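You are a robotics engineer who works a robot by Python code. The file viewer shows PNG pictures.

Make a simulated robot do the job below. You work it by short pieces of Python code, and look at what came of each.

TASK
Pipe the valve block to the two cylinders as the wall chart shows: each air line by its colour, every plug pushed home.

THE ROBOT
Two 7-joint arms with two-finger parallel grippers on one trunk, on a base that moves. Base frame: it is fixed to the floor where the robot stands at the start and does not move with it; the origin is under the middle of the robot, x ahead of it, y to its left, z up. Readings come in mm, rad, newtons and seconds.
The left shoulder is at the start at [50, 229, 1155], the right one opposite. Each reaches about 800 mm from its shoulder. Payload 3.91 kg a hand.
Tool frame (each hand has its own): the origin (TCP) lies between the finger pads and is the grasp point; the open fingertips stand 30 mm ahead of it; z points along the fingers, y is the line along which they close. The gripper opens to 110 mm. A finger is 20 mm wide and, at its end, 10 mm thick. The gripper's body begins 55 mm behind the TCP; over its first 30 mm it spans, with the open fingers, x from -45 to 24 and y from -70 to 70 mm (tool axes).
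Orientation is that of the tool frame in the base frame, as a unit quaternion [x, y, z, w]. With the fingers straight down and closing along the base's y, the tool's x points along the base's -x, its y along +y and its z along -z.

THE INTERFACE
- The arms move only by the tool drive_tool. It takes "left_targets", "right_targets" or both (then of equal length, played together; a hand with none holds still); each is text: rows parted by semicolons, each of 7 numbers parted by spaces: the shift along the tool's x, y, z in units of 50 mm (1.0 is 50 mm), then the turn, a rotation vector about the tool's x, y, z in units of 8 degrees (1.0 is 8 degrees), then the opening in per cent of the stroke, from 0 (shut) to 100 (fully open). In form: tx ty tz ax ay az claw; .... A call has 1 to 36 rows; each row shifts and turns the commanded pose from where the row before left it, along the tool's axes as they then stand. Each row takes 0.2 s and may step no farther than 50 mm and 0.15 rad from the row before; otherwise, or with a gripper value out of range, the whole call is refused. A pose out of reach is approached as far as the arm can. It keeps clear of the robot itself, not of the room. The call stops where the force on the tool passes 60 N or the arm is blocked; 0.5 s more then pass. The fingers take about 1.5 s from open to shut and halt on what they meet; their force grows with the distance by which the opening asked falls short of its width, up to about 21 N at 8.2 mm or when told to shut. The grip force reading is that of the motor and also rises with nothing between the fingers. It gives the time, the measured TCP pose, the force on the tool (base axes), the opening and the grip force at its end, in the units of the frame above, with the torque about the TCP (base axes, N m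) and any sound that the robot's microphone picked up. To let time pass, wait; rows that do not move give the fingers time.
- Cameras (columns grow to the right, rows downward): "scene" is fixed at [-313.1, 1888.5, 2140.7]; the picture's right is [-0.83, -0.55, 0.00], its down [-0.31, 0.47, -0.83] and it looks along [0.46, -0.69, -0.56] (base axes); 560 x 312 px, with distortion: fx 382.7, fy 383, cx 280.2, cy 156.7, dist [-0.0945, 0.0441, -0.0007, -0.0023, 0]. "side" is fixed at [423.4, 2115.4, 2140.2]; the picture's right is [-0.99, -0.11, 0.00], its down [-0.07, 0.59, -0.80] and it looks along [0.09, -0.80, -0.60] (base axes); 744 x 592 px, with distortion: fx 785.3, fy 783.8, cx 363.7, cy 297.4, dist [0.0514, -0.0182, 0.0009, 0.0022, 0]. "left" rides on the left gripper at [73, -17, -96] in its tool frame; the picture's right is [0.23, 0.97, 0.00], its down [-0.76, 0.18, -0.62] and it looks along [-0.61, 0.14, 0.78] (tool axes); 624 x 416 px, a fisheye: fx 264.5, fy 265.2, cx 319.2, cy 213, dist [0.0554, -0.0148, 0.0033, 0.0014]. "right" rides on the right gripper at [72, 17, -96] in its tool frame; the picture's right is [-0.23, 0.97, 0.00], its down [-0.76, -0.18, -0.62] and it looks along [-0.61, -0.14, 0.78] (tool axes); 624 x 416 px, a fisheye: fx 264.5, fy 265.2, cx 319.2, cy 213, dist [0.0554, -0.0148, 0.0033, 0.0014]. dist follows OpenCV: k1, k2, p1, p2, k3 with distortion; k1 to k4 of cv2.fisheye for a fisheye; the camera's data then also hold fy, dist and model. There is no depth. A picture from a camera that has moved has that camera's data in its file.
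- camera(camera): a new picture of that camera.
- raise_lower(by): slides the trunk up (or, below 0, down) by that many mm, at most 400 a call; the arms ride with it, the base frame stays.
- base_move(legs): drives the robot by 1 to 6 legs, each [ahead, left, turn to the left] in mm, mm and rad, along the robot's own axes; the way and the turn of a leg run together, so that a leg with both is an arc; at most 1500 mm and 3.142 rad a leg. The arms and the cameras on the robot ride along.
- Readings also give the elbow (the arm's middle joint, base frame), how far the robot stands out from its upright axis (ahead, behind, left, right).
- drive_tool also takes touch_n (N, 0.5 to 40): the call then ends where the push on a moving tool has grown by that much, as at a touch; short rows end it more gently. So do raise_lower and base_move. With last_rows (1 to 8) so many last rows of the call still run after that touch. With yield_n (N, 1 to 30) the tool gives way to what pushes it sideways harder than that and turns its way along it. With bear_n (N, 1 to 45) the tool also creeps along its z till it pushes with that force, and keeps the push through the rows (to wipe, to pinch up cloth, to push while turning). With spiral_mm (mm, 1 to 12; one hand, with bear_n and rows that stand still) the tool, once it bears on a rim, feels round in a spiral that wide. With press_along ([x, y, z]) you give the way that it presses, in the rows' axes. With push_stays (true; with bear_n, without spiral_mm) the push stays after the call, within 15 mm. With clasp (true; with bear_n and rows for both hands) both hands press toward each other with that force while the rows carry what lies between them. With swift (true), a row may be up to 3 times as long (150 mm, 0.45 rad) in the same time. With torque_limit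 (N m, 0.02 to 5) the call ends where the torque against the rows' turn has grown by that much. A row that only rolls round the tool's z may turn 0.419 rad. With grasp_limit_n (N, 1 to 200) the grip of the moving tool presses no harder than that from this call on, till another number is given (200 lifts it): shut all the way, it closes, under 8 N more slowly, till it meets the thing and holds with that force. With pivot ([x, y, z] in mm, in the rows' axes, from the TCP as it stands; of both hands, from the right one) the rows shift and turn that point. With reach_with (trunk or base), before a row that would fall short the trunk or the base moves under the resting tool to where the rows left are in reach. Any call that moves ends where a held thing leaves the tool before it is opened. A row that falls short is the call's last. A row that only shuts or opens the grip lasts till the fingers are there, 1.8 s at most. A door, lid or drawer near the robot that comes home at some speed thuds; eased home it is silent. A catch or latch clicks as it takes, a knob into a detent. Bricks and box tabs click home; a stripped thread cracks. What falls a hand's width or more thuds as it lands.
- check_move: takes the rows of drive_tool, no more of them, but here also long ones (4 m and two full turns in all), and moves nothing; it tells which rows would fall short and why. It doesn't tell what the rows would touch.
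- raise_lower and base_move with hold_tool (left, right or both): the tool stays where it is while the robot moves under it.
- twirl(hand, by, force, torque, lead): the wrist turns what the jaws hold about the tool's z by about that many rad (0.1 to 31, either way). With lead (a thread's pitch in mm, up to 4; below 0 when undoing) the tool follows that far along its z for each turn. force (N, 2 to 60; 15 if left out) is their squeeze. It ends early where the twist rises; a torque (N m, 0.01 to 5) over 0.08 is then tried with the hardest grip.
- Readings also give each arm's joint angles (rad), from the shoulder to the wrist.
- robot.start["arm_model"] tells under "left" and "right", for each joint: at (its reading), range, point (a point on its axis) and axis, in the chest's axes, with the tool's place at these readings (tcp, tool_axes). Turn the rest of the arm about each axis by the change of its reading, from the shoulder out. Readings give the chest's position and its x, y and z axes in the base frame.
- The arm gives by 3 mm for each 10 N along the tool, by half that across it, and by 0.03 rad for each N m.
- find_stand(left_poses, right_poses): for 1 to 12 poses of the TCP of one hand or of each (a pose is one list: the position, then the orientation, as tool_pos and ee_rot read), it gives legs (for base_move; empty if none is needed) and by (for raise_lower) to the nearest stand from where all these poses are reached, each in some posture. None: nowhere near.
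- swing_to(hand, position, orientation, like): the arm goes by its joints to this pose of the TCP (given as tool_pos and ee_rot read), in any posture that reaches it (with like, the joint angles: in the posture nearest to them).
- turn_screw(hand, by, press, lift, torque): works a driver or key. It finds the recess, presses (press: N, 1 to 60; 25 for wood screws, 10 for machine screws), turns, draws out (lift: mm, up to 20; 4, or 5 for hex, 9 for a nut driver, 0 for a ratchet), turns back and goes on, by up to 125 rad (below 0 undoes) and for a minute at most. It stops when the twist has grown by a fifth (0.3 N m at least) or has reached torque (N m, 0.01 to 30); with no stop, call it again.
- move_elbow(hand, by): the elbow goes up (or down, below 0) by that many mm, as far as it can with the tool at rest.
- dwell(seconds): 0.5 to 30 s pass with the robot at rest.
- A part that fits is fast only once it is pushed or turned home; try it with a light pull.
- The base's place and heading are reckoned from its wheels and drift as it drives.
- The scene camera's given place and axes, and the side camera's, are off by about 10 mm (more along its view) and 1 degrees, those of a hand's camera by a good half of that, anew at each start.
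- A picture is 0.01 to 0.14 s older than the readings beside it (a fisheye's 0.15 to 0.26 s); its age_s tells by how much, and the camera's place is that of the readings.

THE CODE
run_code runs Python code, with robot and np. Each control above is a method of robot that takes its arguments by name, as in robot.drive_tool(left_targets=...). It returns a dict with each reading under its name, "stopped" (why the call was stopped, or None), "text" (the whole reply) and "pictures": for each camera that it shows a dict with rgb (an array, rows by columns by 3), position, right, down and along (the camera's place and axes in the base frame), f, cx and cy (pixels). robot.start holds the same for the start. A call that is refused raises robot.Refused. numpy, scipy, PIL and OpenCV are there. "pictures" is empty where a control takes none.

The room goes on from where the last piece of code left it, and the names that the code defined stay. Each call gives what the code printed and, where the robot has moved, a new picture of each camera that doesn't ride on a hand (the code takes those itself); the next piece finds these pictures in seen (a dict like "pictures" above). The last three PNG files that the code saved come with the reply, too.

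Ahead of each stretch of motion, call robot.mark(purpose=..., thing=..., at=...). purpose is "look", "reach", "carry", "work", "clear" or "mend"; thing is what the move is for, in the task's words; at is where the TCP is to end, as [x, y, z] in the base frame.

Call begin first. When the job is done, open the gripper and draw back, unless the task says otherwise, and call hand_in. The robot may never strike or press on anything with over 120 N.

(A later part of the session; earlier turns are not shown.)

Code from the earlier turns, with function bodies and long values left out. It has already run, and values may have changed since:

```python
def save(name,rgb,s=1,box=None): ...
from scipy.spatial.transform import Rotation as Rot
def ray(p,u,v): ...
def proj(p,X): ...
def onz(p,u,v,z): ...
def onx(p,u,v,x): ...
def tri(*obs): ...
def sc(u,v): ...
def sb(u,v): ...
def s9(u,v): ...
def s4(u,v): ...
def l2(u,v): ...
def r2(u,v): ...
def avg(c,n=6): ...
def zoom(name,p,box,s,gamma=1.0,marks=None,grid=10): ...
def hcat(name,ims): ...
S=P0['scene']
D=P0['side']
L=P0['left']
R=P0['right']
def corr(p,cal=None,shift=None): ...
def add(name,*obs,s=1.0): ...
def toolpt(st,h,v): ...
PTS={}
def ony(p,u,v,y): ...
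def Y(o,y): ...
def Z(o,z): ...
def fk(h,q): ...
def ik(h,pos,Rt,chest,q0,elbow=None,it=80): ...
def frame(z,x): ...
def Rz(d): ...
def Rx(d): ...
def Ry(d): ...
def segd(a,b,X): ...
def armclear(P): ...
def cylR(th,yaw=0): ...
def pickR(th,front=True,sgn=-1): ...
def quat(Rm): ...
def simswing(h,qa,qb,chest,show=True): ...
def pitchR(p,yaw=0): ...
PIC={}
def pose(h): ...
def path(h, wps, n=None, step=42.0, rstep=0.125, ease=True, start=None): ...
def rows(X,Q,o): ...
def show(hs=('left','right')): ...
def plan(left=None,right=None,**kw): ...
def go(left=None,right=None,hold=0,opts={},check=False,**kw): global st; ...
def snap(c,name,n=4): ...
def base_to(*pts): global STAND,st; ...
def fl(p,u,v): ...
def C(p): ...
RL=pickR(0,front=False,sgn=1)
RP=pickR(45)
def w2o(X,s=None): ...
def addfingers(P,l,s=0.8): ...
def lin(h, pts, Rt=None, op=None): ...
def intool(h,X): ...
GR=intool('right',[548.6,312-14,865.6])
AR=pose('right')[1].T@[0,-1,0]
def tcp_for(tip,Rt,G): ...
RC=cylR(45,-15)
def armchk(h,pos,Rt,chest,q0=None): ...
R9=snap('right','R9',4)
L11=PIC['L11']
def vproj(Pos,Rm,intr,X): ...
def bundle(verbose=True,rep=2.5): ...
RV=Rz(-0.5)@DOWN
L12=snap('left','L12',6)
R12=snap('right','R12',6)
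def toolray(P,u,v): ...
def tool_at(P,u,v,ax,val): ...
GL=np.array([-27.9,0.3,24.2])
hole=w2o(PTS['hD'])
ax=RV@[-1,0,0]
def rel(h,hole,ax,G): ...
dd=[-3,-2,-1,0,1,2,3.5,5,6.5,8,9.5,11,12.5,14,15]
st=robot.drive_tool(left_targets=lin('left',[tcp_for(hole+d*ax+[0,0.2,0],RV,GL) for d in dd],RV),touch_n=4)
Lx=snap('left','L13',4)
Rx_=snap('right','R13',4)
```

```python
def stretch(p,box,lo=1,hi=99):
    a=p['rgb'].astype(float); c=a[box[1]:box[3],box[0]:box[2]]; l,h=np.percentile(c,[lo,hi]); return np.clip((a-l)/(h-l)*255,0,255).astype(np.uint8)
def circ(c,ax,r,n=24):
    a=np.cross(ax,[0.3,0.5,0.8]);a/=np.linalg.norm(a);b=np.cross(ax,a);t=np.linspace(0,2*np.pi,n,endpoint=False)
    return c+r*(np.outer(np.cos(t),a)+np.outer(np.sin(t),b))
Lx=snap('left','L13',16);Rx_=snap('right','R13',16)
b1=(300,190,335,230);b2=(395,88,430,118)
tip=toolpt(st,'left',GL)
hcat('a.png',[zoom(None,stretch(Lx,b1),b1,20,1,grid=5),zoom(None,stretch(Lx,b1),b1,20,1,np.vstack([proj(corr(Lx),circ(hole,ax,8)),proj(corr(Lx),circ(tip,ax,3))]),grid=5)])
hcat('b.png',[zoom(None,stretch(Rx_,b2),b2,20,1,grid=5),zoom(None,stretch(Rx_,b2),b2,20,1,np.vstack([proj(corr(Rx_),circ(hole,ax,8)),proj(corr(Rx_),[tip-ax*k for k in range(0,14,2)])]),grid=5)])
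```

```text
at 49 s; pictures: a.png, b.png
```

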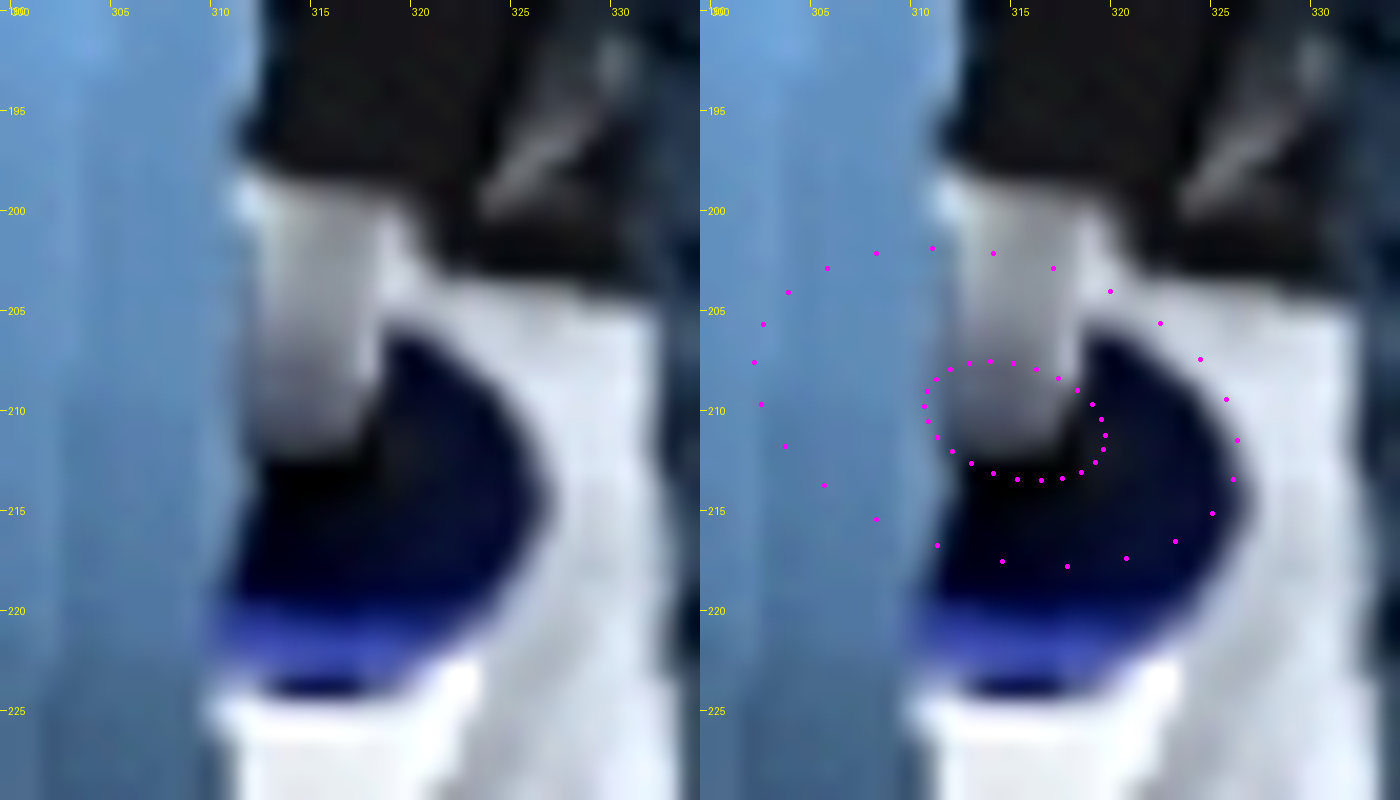

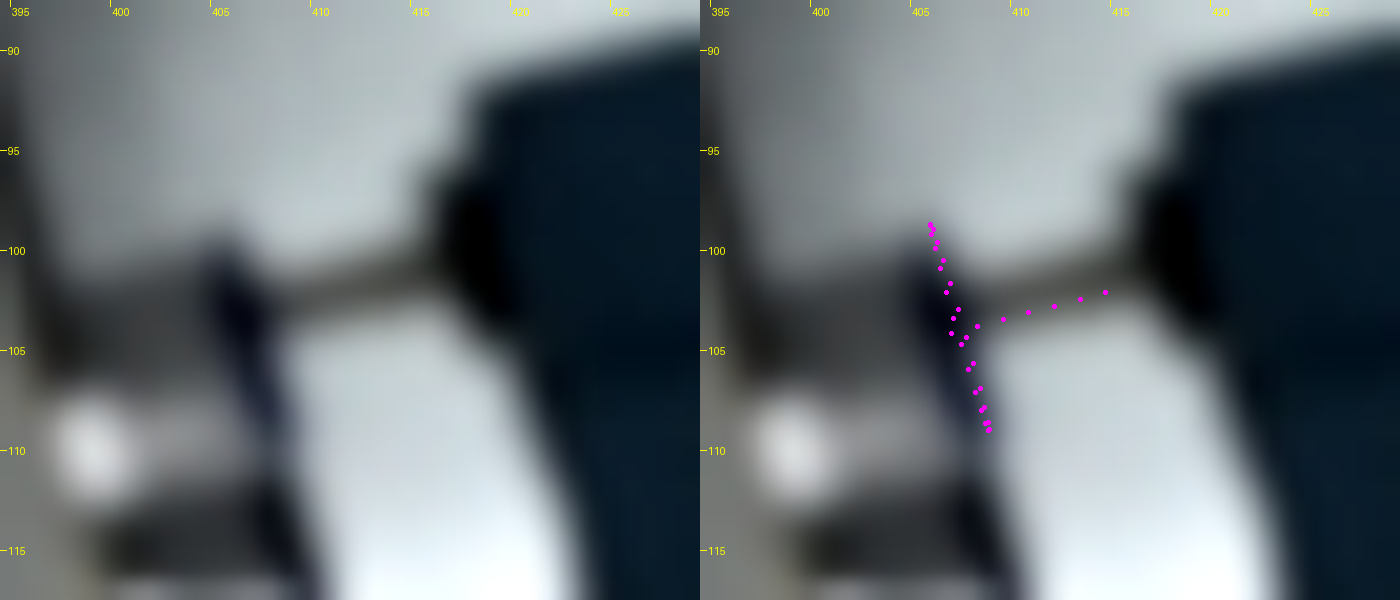

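```python
p,Rm=pose('left')
st=robot.drive_tool(left_targets=lin('left',[p+[-0.3,0.3,1.4]]));show(['left']);print(rel('left',hole,ax,GL))
st=robot.drive_tool(left_targets='0 0 0 0 0 0 0; 0 0 0 0 0 0 0',bear_n=18,spiral_mm=3,press_along=[-1,0,0]);show(['left']);print(rel('left',hole,ax,GL),st['left_ft_torque'])
Lx=snap('left','L14',6);Rx_=snap('right','R14',6)
hcat('a.png',[zoom(None,Lx,(285,140,355,240),9,.6),zoom(None,Rx_,(380,70,470,140),9,.7)])
```

```text
t 49.1 stopped None base [333.0, 14.9, -0.008] chest [331.8, 16.4, 1277.5]
left [793.3, 172.4, 928.8] z [ 0.  0. -1.] F [-0.3, -0.4, 0.2] w 14.0 g 21.4 q [1.482, 0.604, -1.962, 1.646, -1.688, 1.14, -2.063] el [650.7, 405.1, 1248.3]
left joints allow a turn about the tool's z of: [0.873, -5.061] | stops so far: 1
('depth 0.1', 'off', array([-0.01, -1.57,  2.42]))
t 53.0 stopped stopped in row 2 (left hand): it sank and bears again, or is held from two sides; the commanded pose is now the measured one base [333.3, 14.9, -0.008] chest [331.6, 16.5, 1277.5]
left [808.1, 172.0, 929.0] z [-0.08  0.02 -1.  ] F [-1.7, -0.3, 1.2] w 14.0 g 20.4 q [1.468, 0.546, -1.932, 1.501, -1.578, 1.213, -2.182] el [655.7, 387.1, 1242.6]
left joints allow a turn about the tool's z of: [0.698, -5.061] | the left tool went since the first touch: [11.3, -0.2, 1.0] | heard: snap | stops so far: 1 | stopped in row 2 (left hand): it sank and bears again, or is held from two sides; the commanded pose is now the measured one
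('depth 12.9', 'off', array([-0.01, -1.34,  0.47])) [0.04, -0.03, 0.05]
at 53 s; pictures: scene, side, a.png
```

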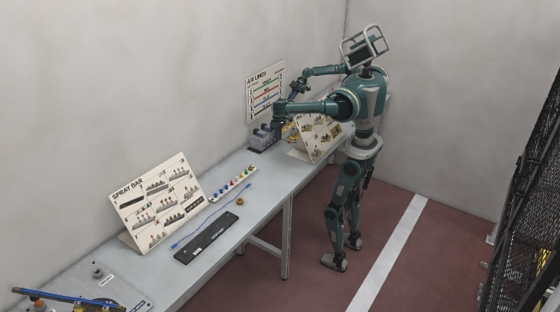

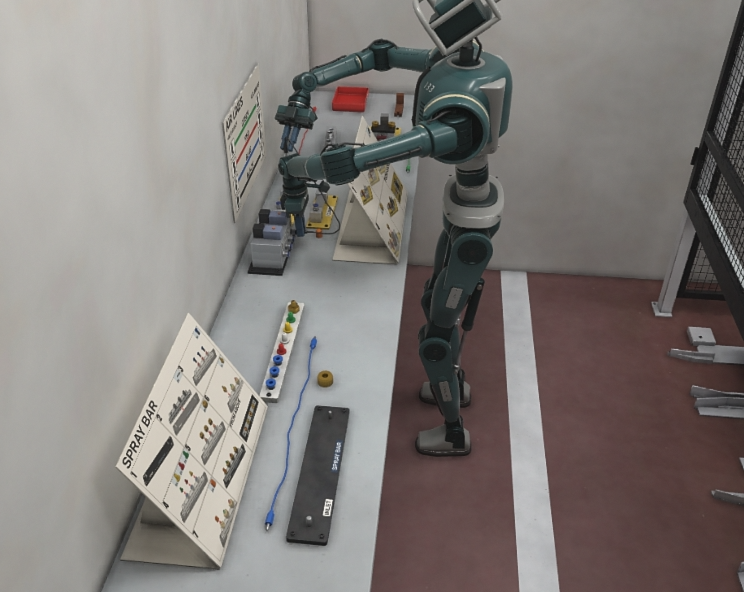

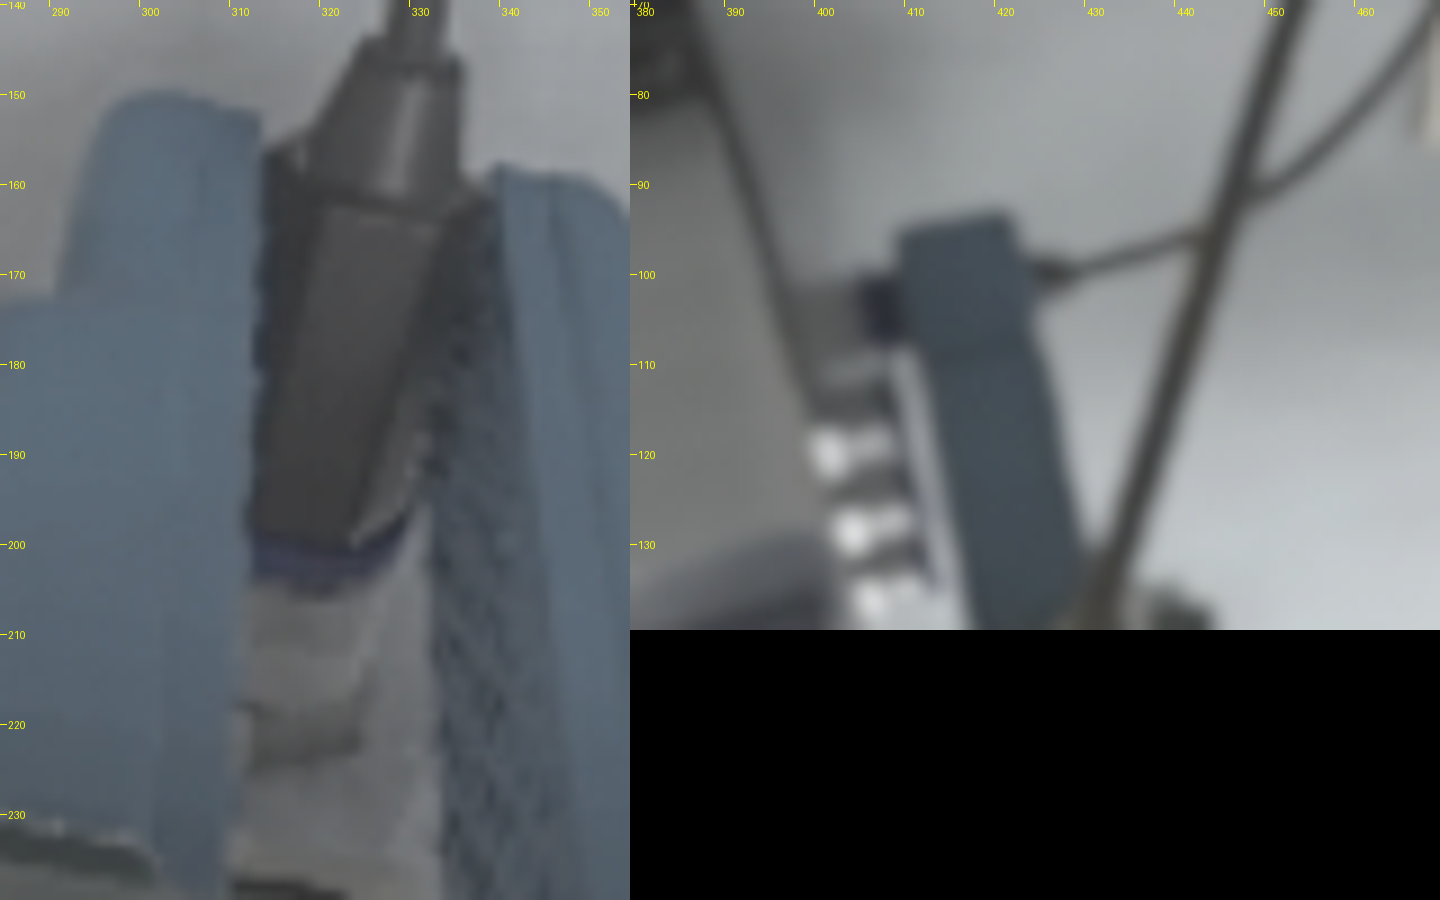

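```python
print('barrel mid',toolpt(st,'left',[-1.5,0.3,24.2]))
def pull(h,ax,n=5,f=5):
    global st
    p,Rm=pose(h)
    st=robot.drive_tool(**{h+'_targets':lin(h,[p-ax*k for k in range(1,n+1)])},touch_n=f); show([h]); print('moved',(pose(h)[0]-p)@ax)
pull('left',ax)
Lx=snap('left','L15',6)
zoom('a.png',Lx,(285,140,355,240),9,.6)
```

```text
barrel mid [807.67 172.78 904.77]
t 54.5 stopped stopped in row 5 (left hand): the force on the tool changed by as much as was asked; the commanded pose now lies on the row's line, as far along as the tool got base [333.0, 14.9, -0.008] chest [331.8, 16.5, 1277.5]
left [807.9, 171.9, 928.8] z [-0.07  0.02 -1.  ] F [0.7, -0.1, 0.6] w 14.0 g 21.0 q [1.468, 0.55, -1.934, 1.511, -1.59, 1.206, -2.168] el [657.4, 387.4, 1244.1]
left joints allow a turn about the tool's z of: [0.698, -5.061] | stops so far: 1 | stopped in row 5 (left hand): the force on the tool changed by as much as was asked; the commanded pose now lies on the row's line, as far along as the tool got
moved -0.19911973106304237
at 54 s; pictures: scene, side, a.png
```

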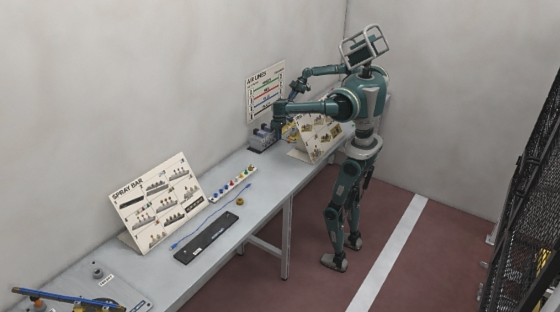

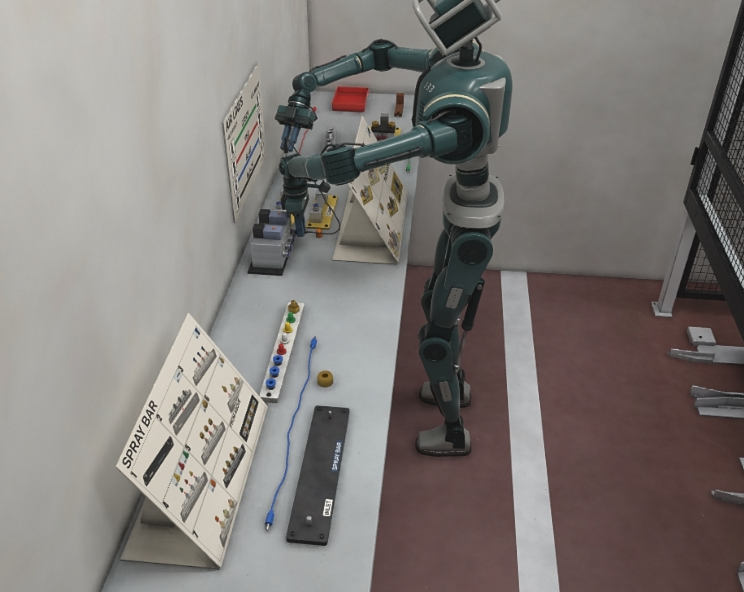

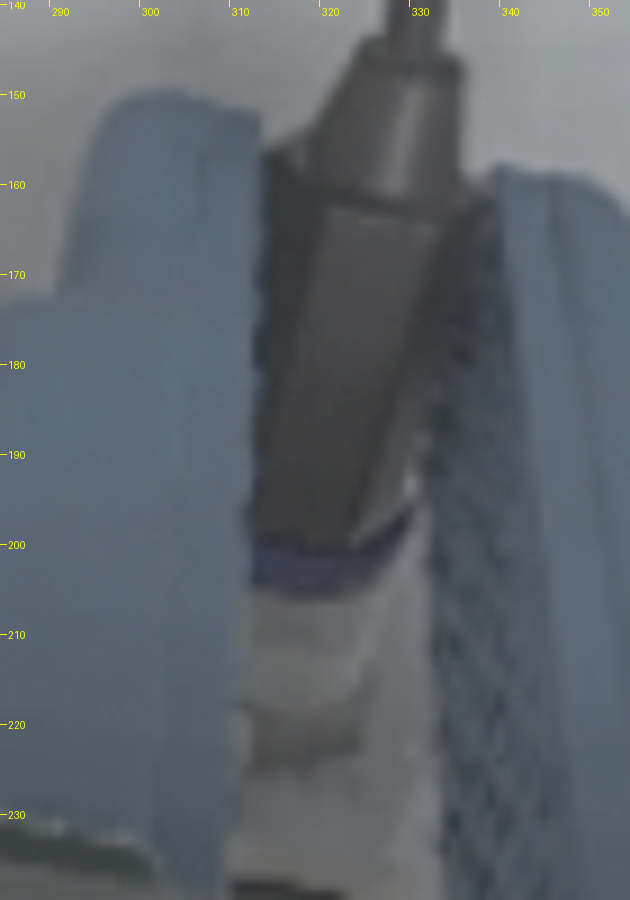

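```python
robot.mark(purpose='clear',thing='black air line, valve port D',at=[805,270,1134])
p,Rm=pose('left')
st=robot.drive_tool(left_targets=lin('left',[p],None,28));show(['left'])
print('stem in tool',tool_at(R9,314.3,147,1,0.1),'axis check',GR)
hole=w2o(PTS['h1']);ax=np.array([0,0,-1.])
robot.mark(purpose='carry',thing='black air line, plug for cylinder port 1',at=[float(v) for v in tcp_for(hole-12*ax,RC,GR)])
wl=[(p+[-3,0,45],RV),([805,270,1134],RV,32)]
wr=[(tcp_for(hole+[-2,-8,55],RC,GR),RC),(tcp_for(hole+[0,0,13],RC,GR),RC)]
go(left=wl,right=wr,step=30,hold=2)
Lx=snap('left','L16',6);R16=snap('right','R16',8)
tip=toolpt(st,'right',GR);print(tip,hole)
zoom('a.png',Lx,(0,0,624,300),2,.8,grid=50)
zoom('b.png',R16,(0,0,624,300),2,.8,grid=50)
b=(280,100,360,200)
zoom('c.png',R16,b,10,.7,np.vstack([proj(corr(R16),circ(hole,ax,8)),proj(corr(R16),circ(tip,ax,3))]))
```

```text
t 55.0 stopped None base [333.0, 14.9, -0.008] chest [331.7, 16.4, 1277.5]
left [807.4, 173.3, 928.6] z [-0.08  0.02 -1.  ] F [-0.1, -0.6, -0.4] w 28.7 g 0.2 q [1.466, 0.55, -1.93, 1.508, -1.581, 1.208, -2.176] el [657.4, 387.4, 1244.1]
left joints allow a turn about the tool's z of: [0.698, -5.061] | stops so far: 1
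stem in tool [10.24  0.1  54.56] axis check [12.18  0.13 45.55]
t 57.3 stopped None base [333.0, 14.9, -0.008] chest [333.2, 16.6, 1278.5]
left [806.2, 269.8, 1136.5] z [-0.    0.01 -1.  ] F [0.3, 0.3, 0.8] w 31.7 g 0.1 q [1.838, 0.902, -1.778, 1.73, -1.408, 1.555, -2.335] el [586.2, 475.2, 1328.7]
right [891.9, 16.6, 973.3] z [ 0.18  0.68 -0.71] F [-0.7, -0.1, -0.2] w 13.8 g 21.8 q [1.229, 0.417, -1.574, 1.258, 1.82, -0.674, -0.735] el [651.8, -321.8, 1179.9]
left joints allow a turn about the tool's z of: [0.524, -5.411] | right joints allow a turn about the tool's z of: [4.189, -2.269] | stops so far: 1
[897.84  39.38 932.45] [899.5   38.85 920.06]
at 57 s; pictures: scene, side, a.png, b.png, c.png
```

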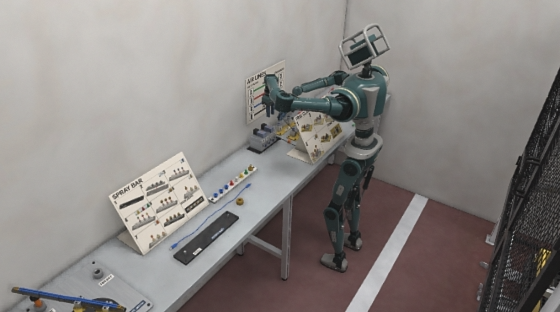

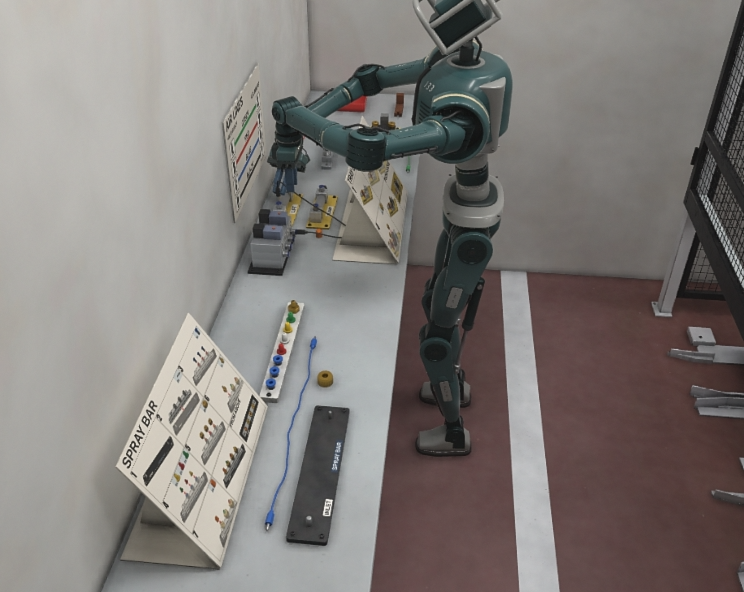

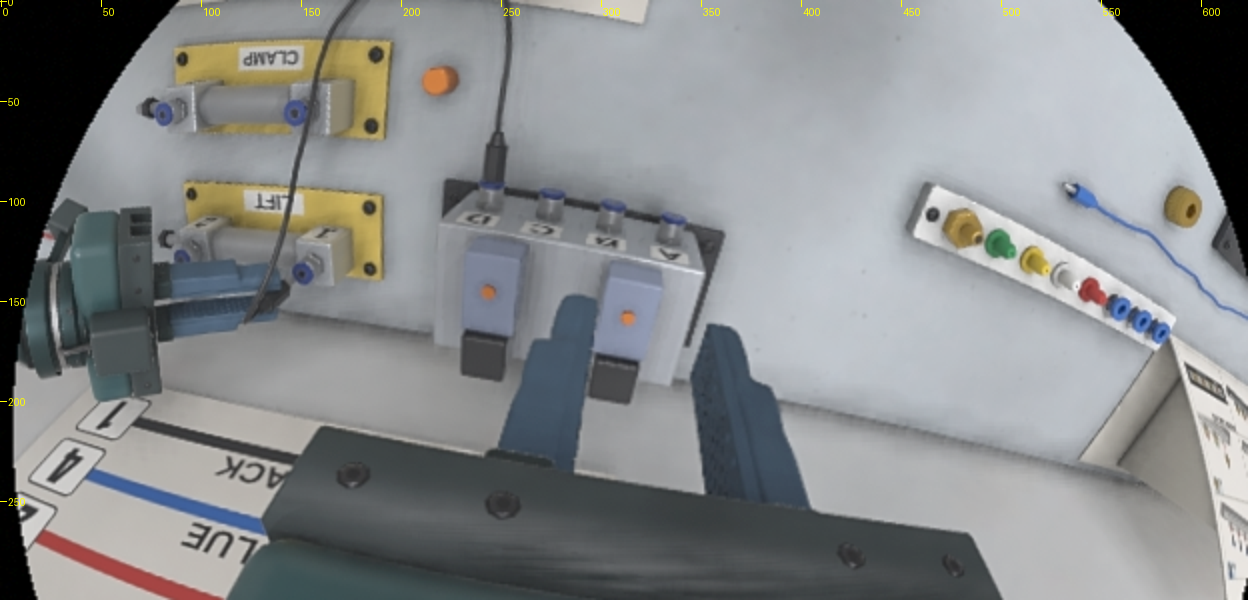

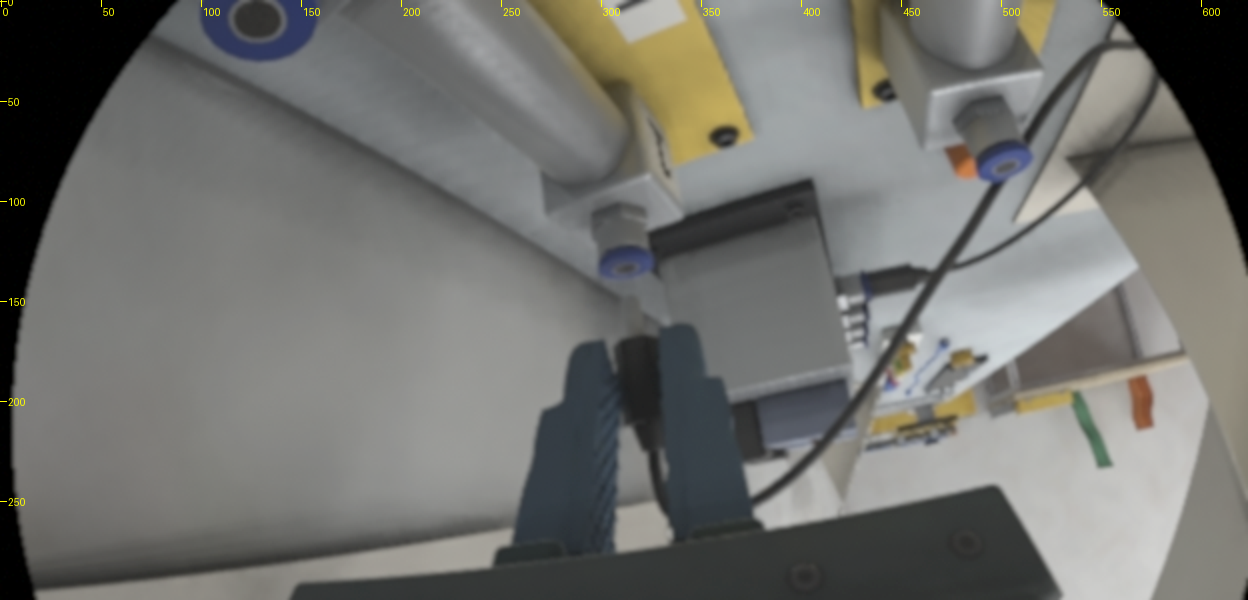

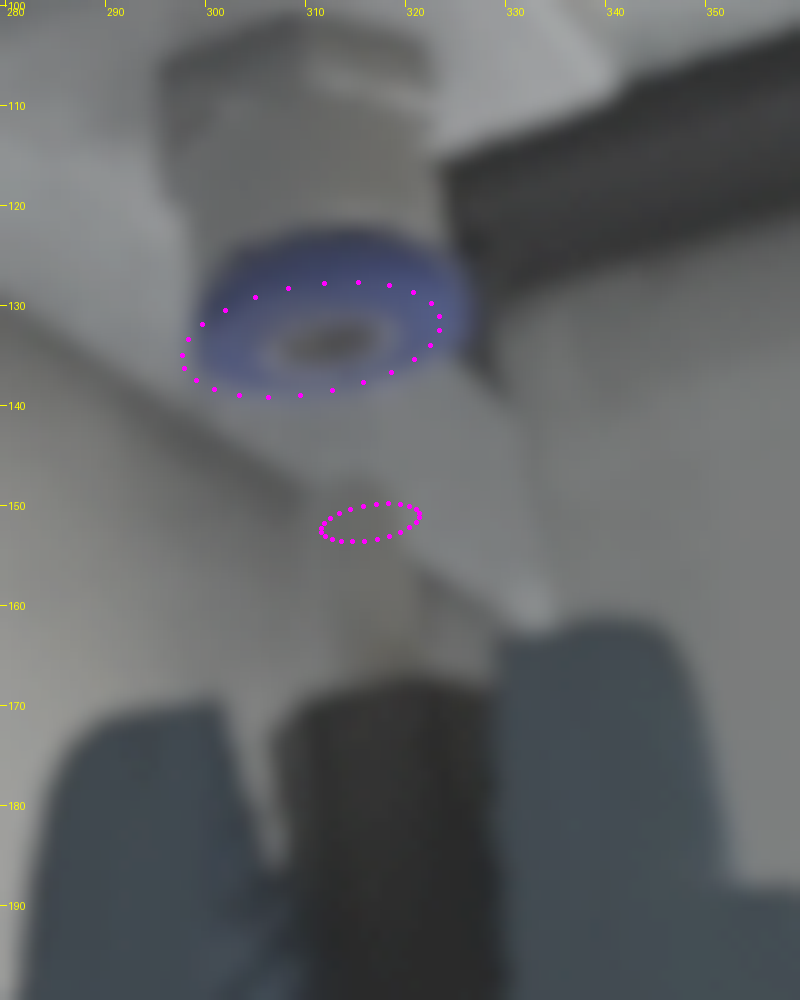

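```python
L16=PIC['L16']
b=(115,115,175,170)
hcat('a.png',[zoom(None,stretch(L16,b),b,14,1,grid=5),zoom(None,stretch(L16,b),b,14,1,np.vstack([proj(corr(L16),circ(hole,ax,8)),proj(corr(L16),[tip-ax*k for k in (0,7,14,26,38)])]),grid=5)])
hcat('b.png',[zoom(None,R16,(95,0,165,40),8,.7),zoom(None,R16,(345,50,385,90),8,.7),zoom(None,R16,(480,60,525,100),8,.7)])
```

```text
at 57 s; pictures: a.png, b.png
```

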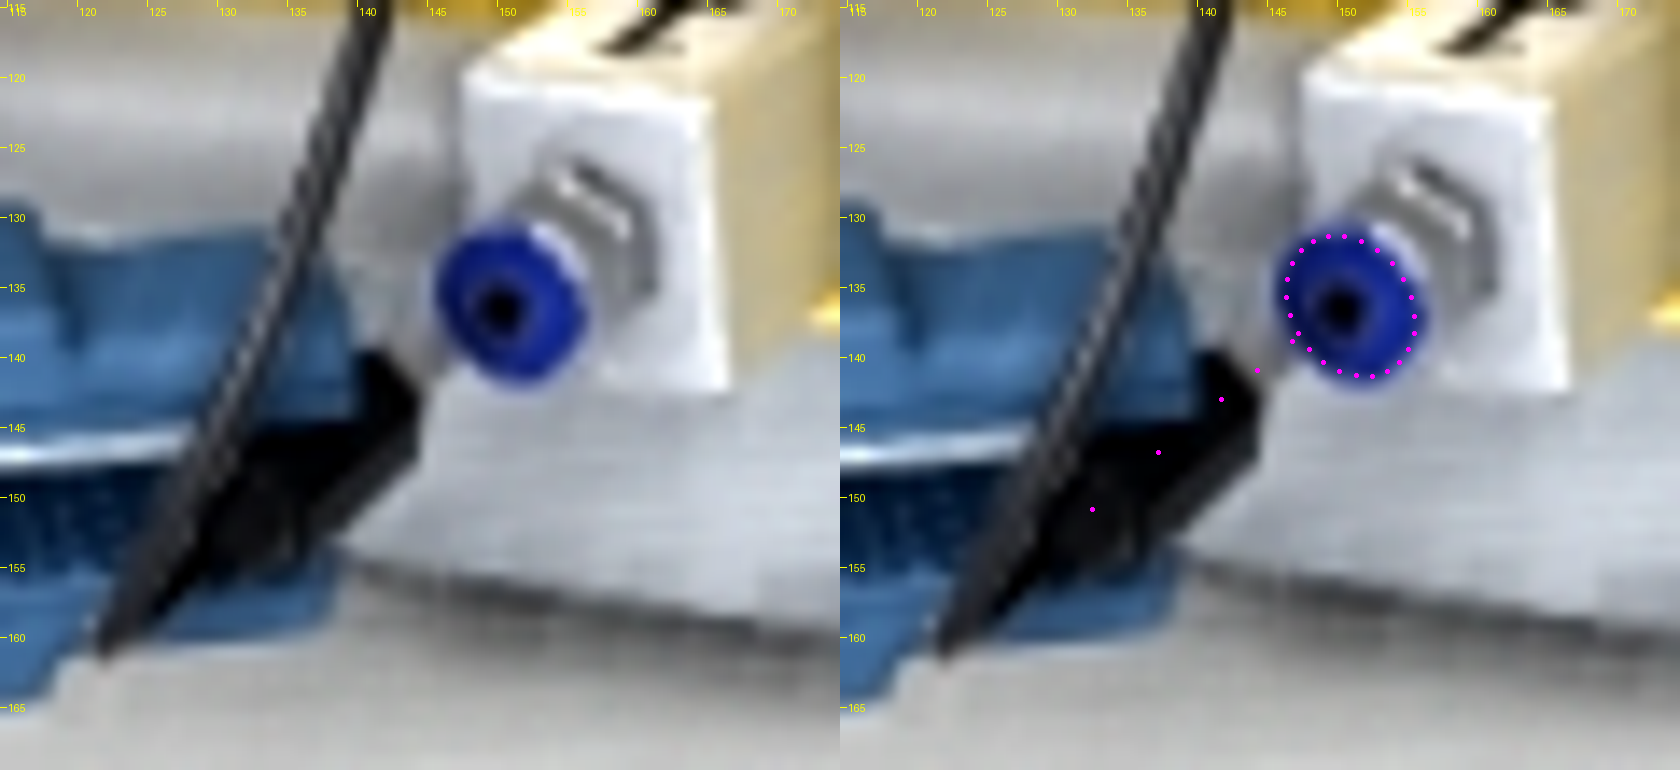

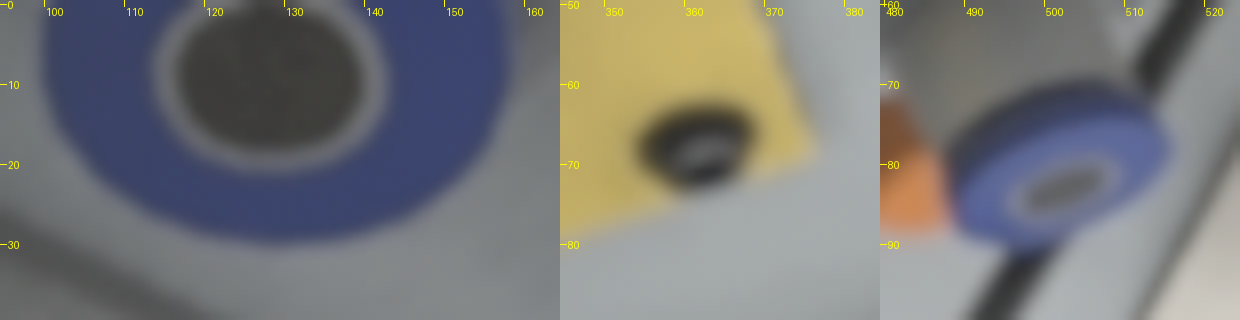

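```python
for n,u,v in [('h1',312.2,133.6),('h2',128.2,8.7),('h3',502.3,82.7),('bL_nf',361.5,67.7)]: add(n,(R16,u,v),s=.8)
add('h1',(L16,150.3,136.6),s=.5)
robot.mark(purpose='work',thing='black air line, plug into cylinder port 1',at=[float(v) for v in tcp_for(hole+13*ax,RC,GR)])
p,Rm=pose('right')
st=robot.drive_tool(right_targets=lin('right',[p+[0.3,0.3,-4.5],p+[0.5,0.4,-8.5]]));show(['right']);print(rel('right',hole,ax,GR))
st=robot.drive_tool(right_targets='0 0 0 0 0 0 0; 0 0 0 0 0 0 0',bear_n=18,spiral_mm=3,press_along=[float(v) for v in AR],pivot=[float(v) for v in GR]);show(['right']);print(rel('right',hole,ax,GR),st['right_ft_torque'])
Lx=snap('left','L17',6);Rx_=snap('right','R17',6)
hcat('a.png',[zoom(None,Lx,(115,110,185,170),10,.7),zoom(None,Rx_,(280,130,360,230),9,.6)])
```

```text
t 58.0 stopped None base [333.0, 14.9, -0.008] chest [333.3, 16.7, 1278.5]
right [892.5, 17.2, 966.1] z [ 0.18  0.68 -0.71] F [-0.4, 0.3, -0.5] w 13.8 g 20.8 q [1.211, 0.407, -1.569, 1.236, 1.824, -0.672, -0.756] el [655.8, -319.8, 1179.1]
right joints allow a turn about the tool's z of: [4.189, -2.269] | stops so far: 1
('depth -5.2', 'off', array([-1.19,  1.15,  0.  ]))
t 61.5 stopped stopped in row 2 (right hand): it sank and bears again, or is held from two sides; the commanded pose is now the measured one base [333.0, 14.8, -0.008] chest [332.7, 16.4, 1278.3]
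right [892.5, 16.9, 948.7] z [ 0.19  0.69 -0.7 ] F [-1.5, -0.8, 1.5] w 13.8 g 21.3 q [1.161, 0.396, -1.541, 1.204, 1.824, -0.654, -0.812] el [647.7, -315.5, 1164.1]
right joints allow a turn about the tool's z of: [4.363, -2.094] | the right tool went since the first touch: [-0.4, -0.3, -9.5] | heard: snap | stops so far: 1 | stopped in row 2 (right hand): it sank and bears again, or is held from two sides; the commanded pose is now the measured one
('depth 11.8', 'off', array([-0.73,  1.41,  0.  ])) [-0.02, 0.04, 0.05]
at 61 s; pictures: scene, side, a.png
```

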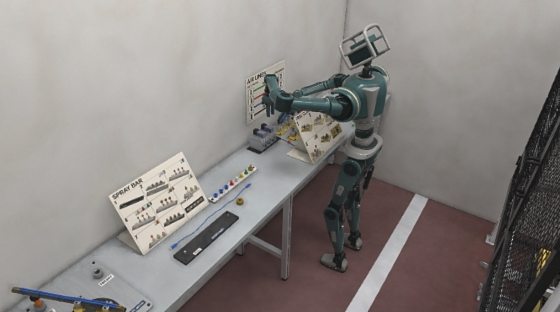

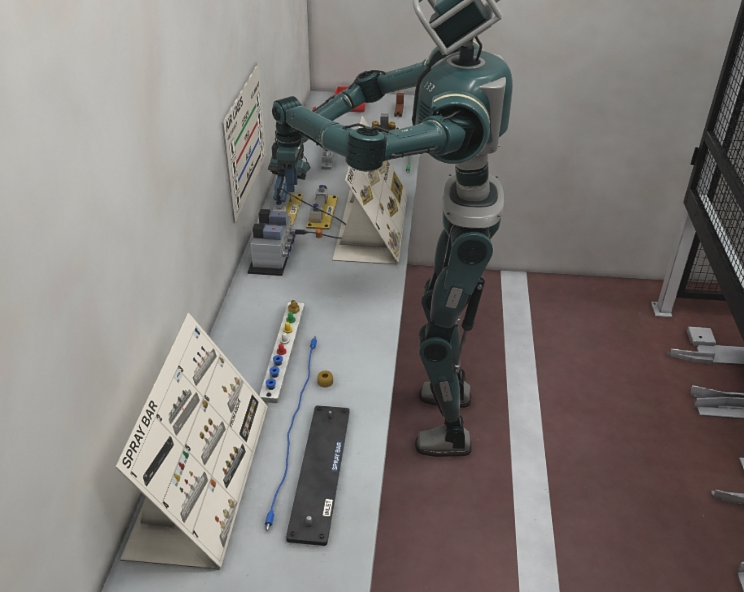

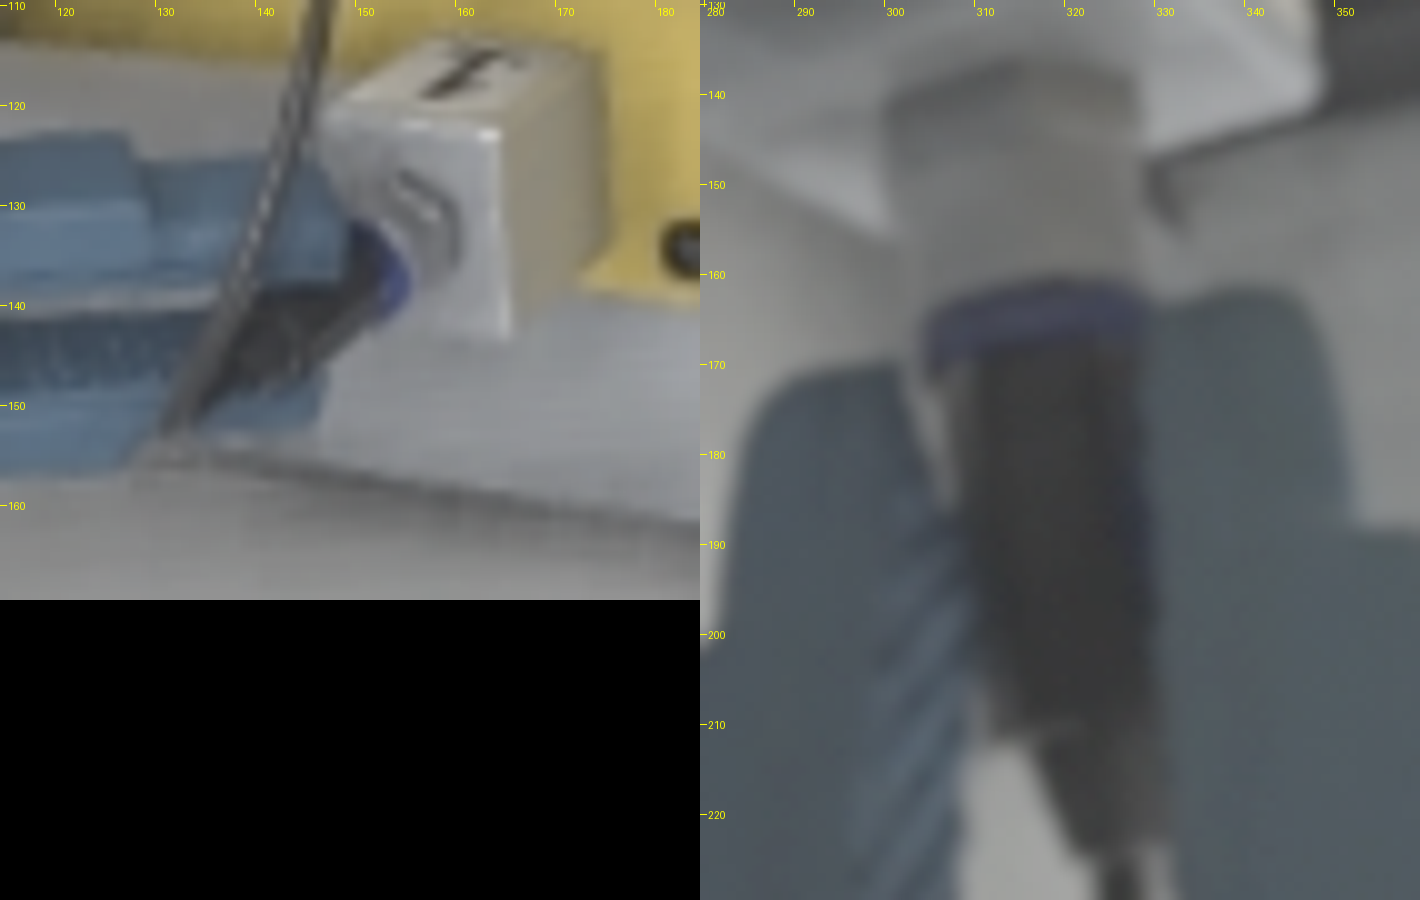

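```python
print('true h1 by right hand',toolpt(st,'right',GR))
pull('right',ax)
Rx_=snap('right','R18',4)
zoom('a.png',Rx_,(280,130,360,230),7,.6)
Dc=corr(D);Sc=corr(S);R0c=corr(R);L0c=corr(L)
print('wall',onz(Dc,410,265,0),onz(Dc,650,278,0),onz(Sc,440,204,0),onz(R0c,125,2,0),onz(R0c,187,155,0),onz(L0c,115,100,0))
zoom('b.png',D,(290,80,440,190),9,.8)
print([onz(Dc,u,v,860).round() for u,v in [(395,116),(402,116),(400,129),(395,157),(322,168),(332,168),(327,130),(335,130),(333,110),(365,111)]])
```

```text
true h1 by right hand [898.77  40.27 908.23]
t 63.0 stopped stopped in row 5 (right hand): the force on the tool changed by as much as was asked; the commanded pose now lies on the row's line, as far along as the tool got base [333.0, 14.8, -0.008] chest [333.3, 16.7, 1278.6]
right [892.4, 17.0, 948.7] z [ 0.19  0.69 -0.7 ] F [-0.8, -0.3, -1.8] w 13.8 g 21.2 q [1.161, 0.398, -1.541, 1.21, 1.817, -0.653, -0.805] el [647.7, -315.5, 1164.1]
right joints allow a turn about the tool's z of: [4.363, -2.094] | stops so far: 1 | stopped in row 5 (right hand): the force on the tool changed by as much as was asked; the commanded pose now lies on the row's line, as far along as the tool got
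moved 0.0
wall [ 535.48 -993.52    0.  ] [ -582.46 -1010.84     0.  ] [-131.66 -974.68    0.  ] [ -195.05 -1011.       0.  ] [  746.61 -1015.45     0.  ] [  751.98 -1006.01     0.  ]
[array([ 612., -769.,  860.]), array([ 584., -772.,  860.]), array([ 583., -653.,  860.]), array([ 584., -419.,  860.]), array([ 830., -307.,  860.]), array([ 795., -311.,  860.]), array([ 858., -613.,  860.]), array([ 828., -617.,  860.]), array([ 862., -798.,  860.]), array([ 734., -803.,  860.])]
at 63 s; pictures: scene, side, a.png, b.png
```

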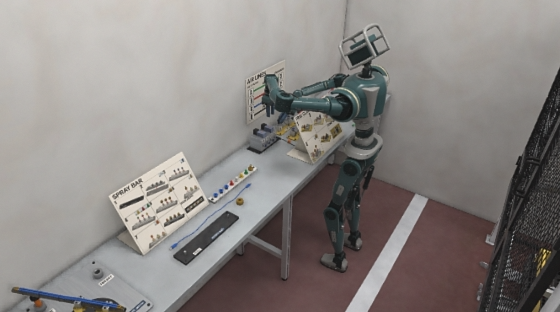

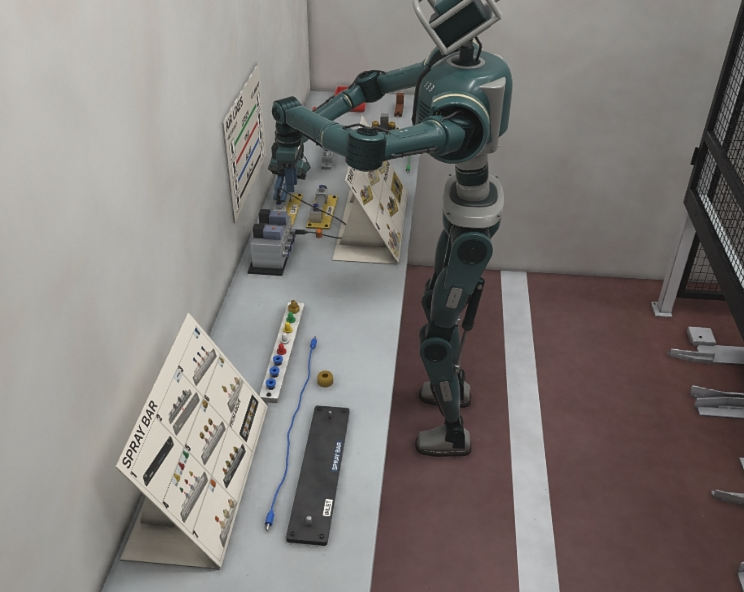

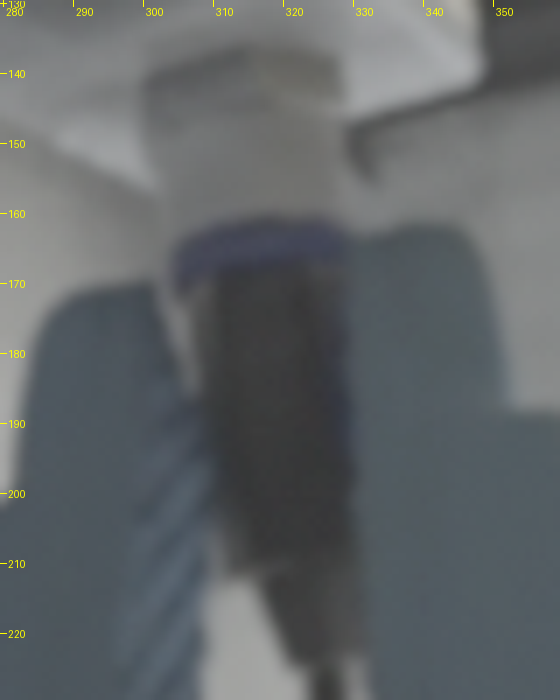

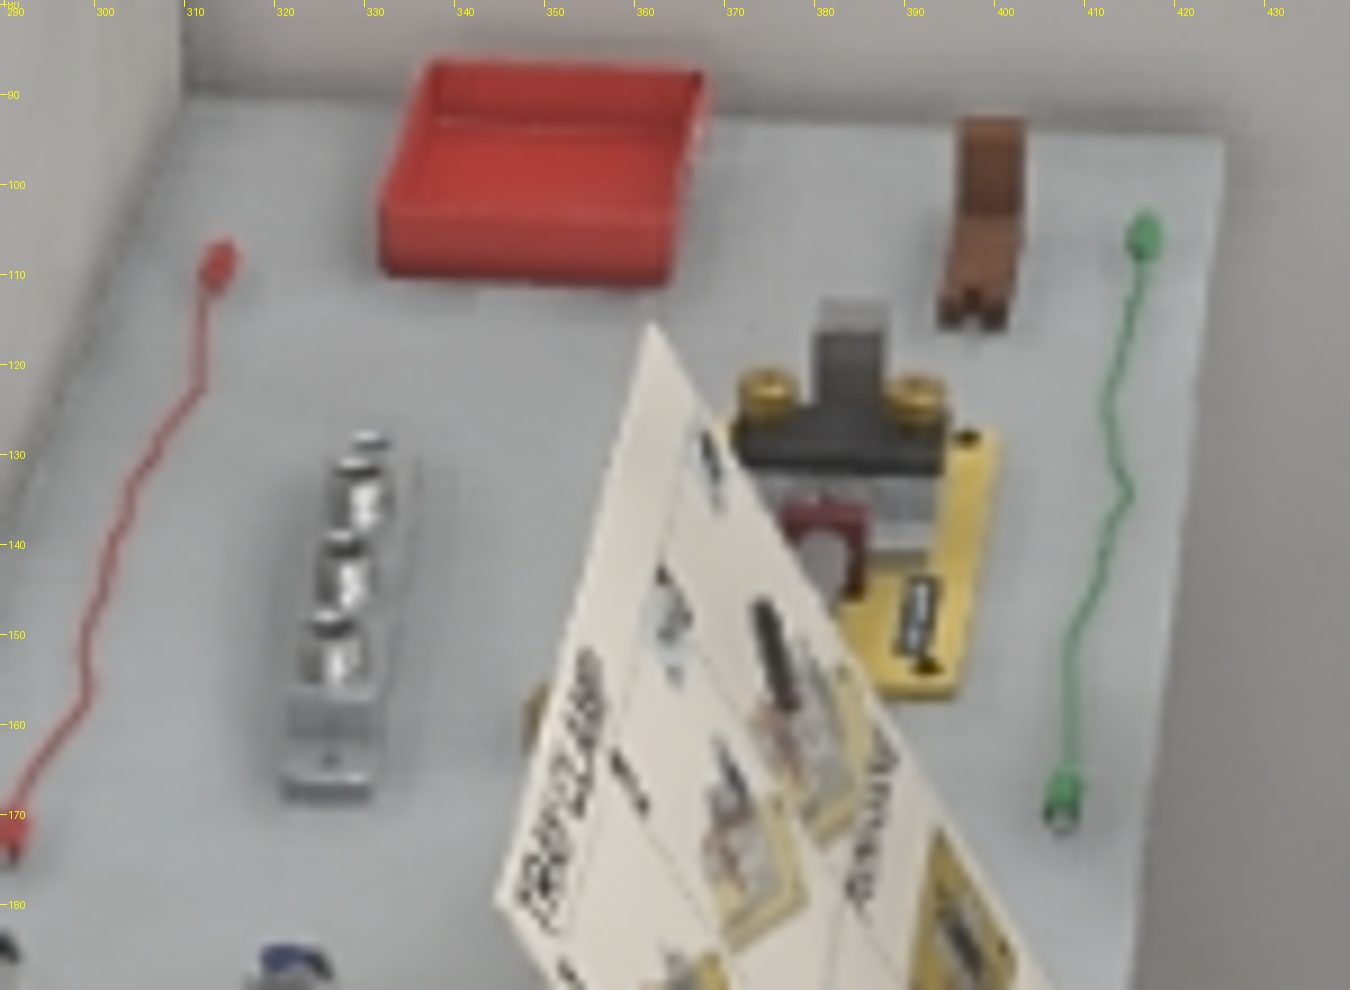

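```python
robot.mark(purpose='clear',thing='black air line, cylinder port 1',at=[733,-390,1200])
p,Rm=pose('right')
st=robot.drive_tool(right_targets=lin('right',[p],None,30));show(['right'])
wr=[(p-45*Rm[:,2]+[0,0,8],Rm),([845,-130,1090],Rz(-8)@cylR(65)),([733,-390,1200],RP,32)]
wl=[([736,98,1200],RL,32)]
pl=go(left=wl,right=wr,check=True)
q=st['right_joint angles']
for i in range(0,len(pl['right'][0]),2):
    q,e,er,P=ik('right',pl['right'][0][i],pl['right'][1][i].as_matrix(),np.array(st['chest position']),q);print(pl['right'][0][i].round(),q,P[3].round(),P[5].round(),armclear(P))
```

```text
t 63.6 stopped None base [333.0, 14.9, -0.008] chest [333.2, 16.6, 1278.5]
right [894.2, 15.6, 949.9] z [ 0.19  0.69 -0.7 ] F [-0.4, 0.3, 0.4] w 29.5 g 0.0 q [1.161, 0.398, -1.538, 1.206, 1.82, -0.654, -0.81] el [647.7, -315.5, 1164.1]
right joints allow a turn about the tool's z of: [4.363, -2.094] | stops so far: 1
every row is in reach
[894.  16. 950.] [ 1.16  0.41 -1.54  1.22  1.82 -0.65 -0.8 ] [ 651. -318. 1163.] [ 858. -116. 1082.] (153, 93)
[883. -17. 991.] [ 1.24  0.55 -1.55  1.39  1.81 -0.7  -0.72] [ 643. -358. 1189.] [ 848. -147. 1125.] (195, 115)
[ 868.  -63. 1038.] [ 1.39  0.66 -1.58  1.52  1.8  -0.89 -0.65] [ 635. -388. 1232.] [ 843. -174. 1190.] (232, 151)
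[ 849. -118. 1082.] [ 1.53  0.77 -1.6   1.6   1.82 -1.12 -0.65] [ 620. -413. 1269.] [ 836. -204. 1251.] (263, 193)
[ 829. -172. 1115.] [ 1.67  0.83 -1.65  1.67  1.78 -1.35 -0.63] [ 606. -428. 1300.] [ 821. -219. 1298.] (284, 225)
[ 808. -225. 1145.] [ 1.8   0.88 -1.7   1.74  1.71 -1.57 -0.63] [ 591. -439. 1324.] [ 804. -228. 1335.] (298, 249)
[ 787. -276. 1170.] [ 1.9   0.93 -1.75  1.8   1.63 -1.77 -0.66] [ 575. -449. 1340.] [ 785. -234. 1355.] (308, 263)
[ 767. -321. 1188.] [ 1.97  0.98 -1.81  1.88  1.52 -1.92 -0.71] [ 560. -458. 1348.] [ 767. -241. 1360.] (315, 264)
[ 749. -359. 1197.] [ 2.07  1.02 -1.94  1.95  1.41 -2.01 -0.76] [ 543. -467. 1357.] [ 749. -248. 1351.] (320, 253)
[ 733. -390. 1200.] [ 2.23  1.03 -2.18  2.03  1.33 -2.01 -0.78] [ 527. -470. 1376.] [ 733. -256. 1334.] (325, 236)
at 64 s; pictures: scene, side
```

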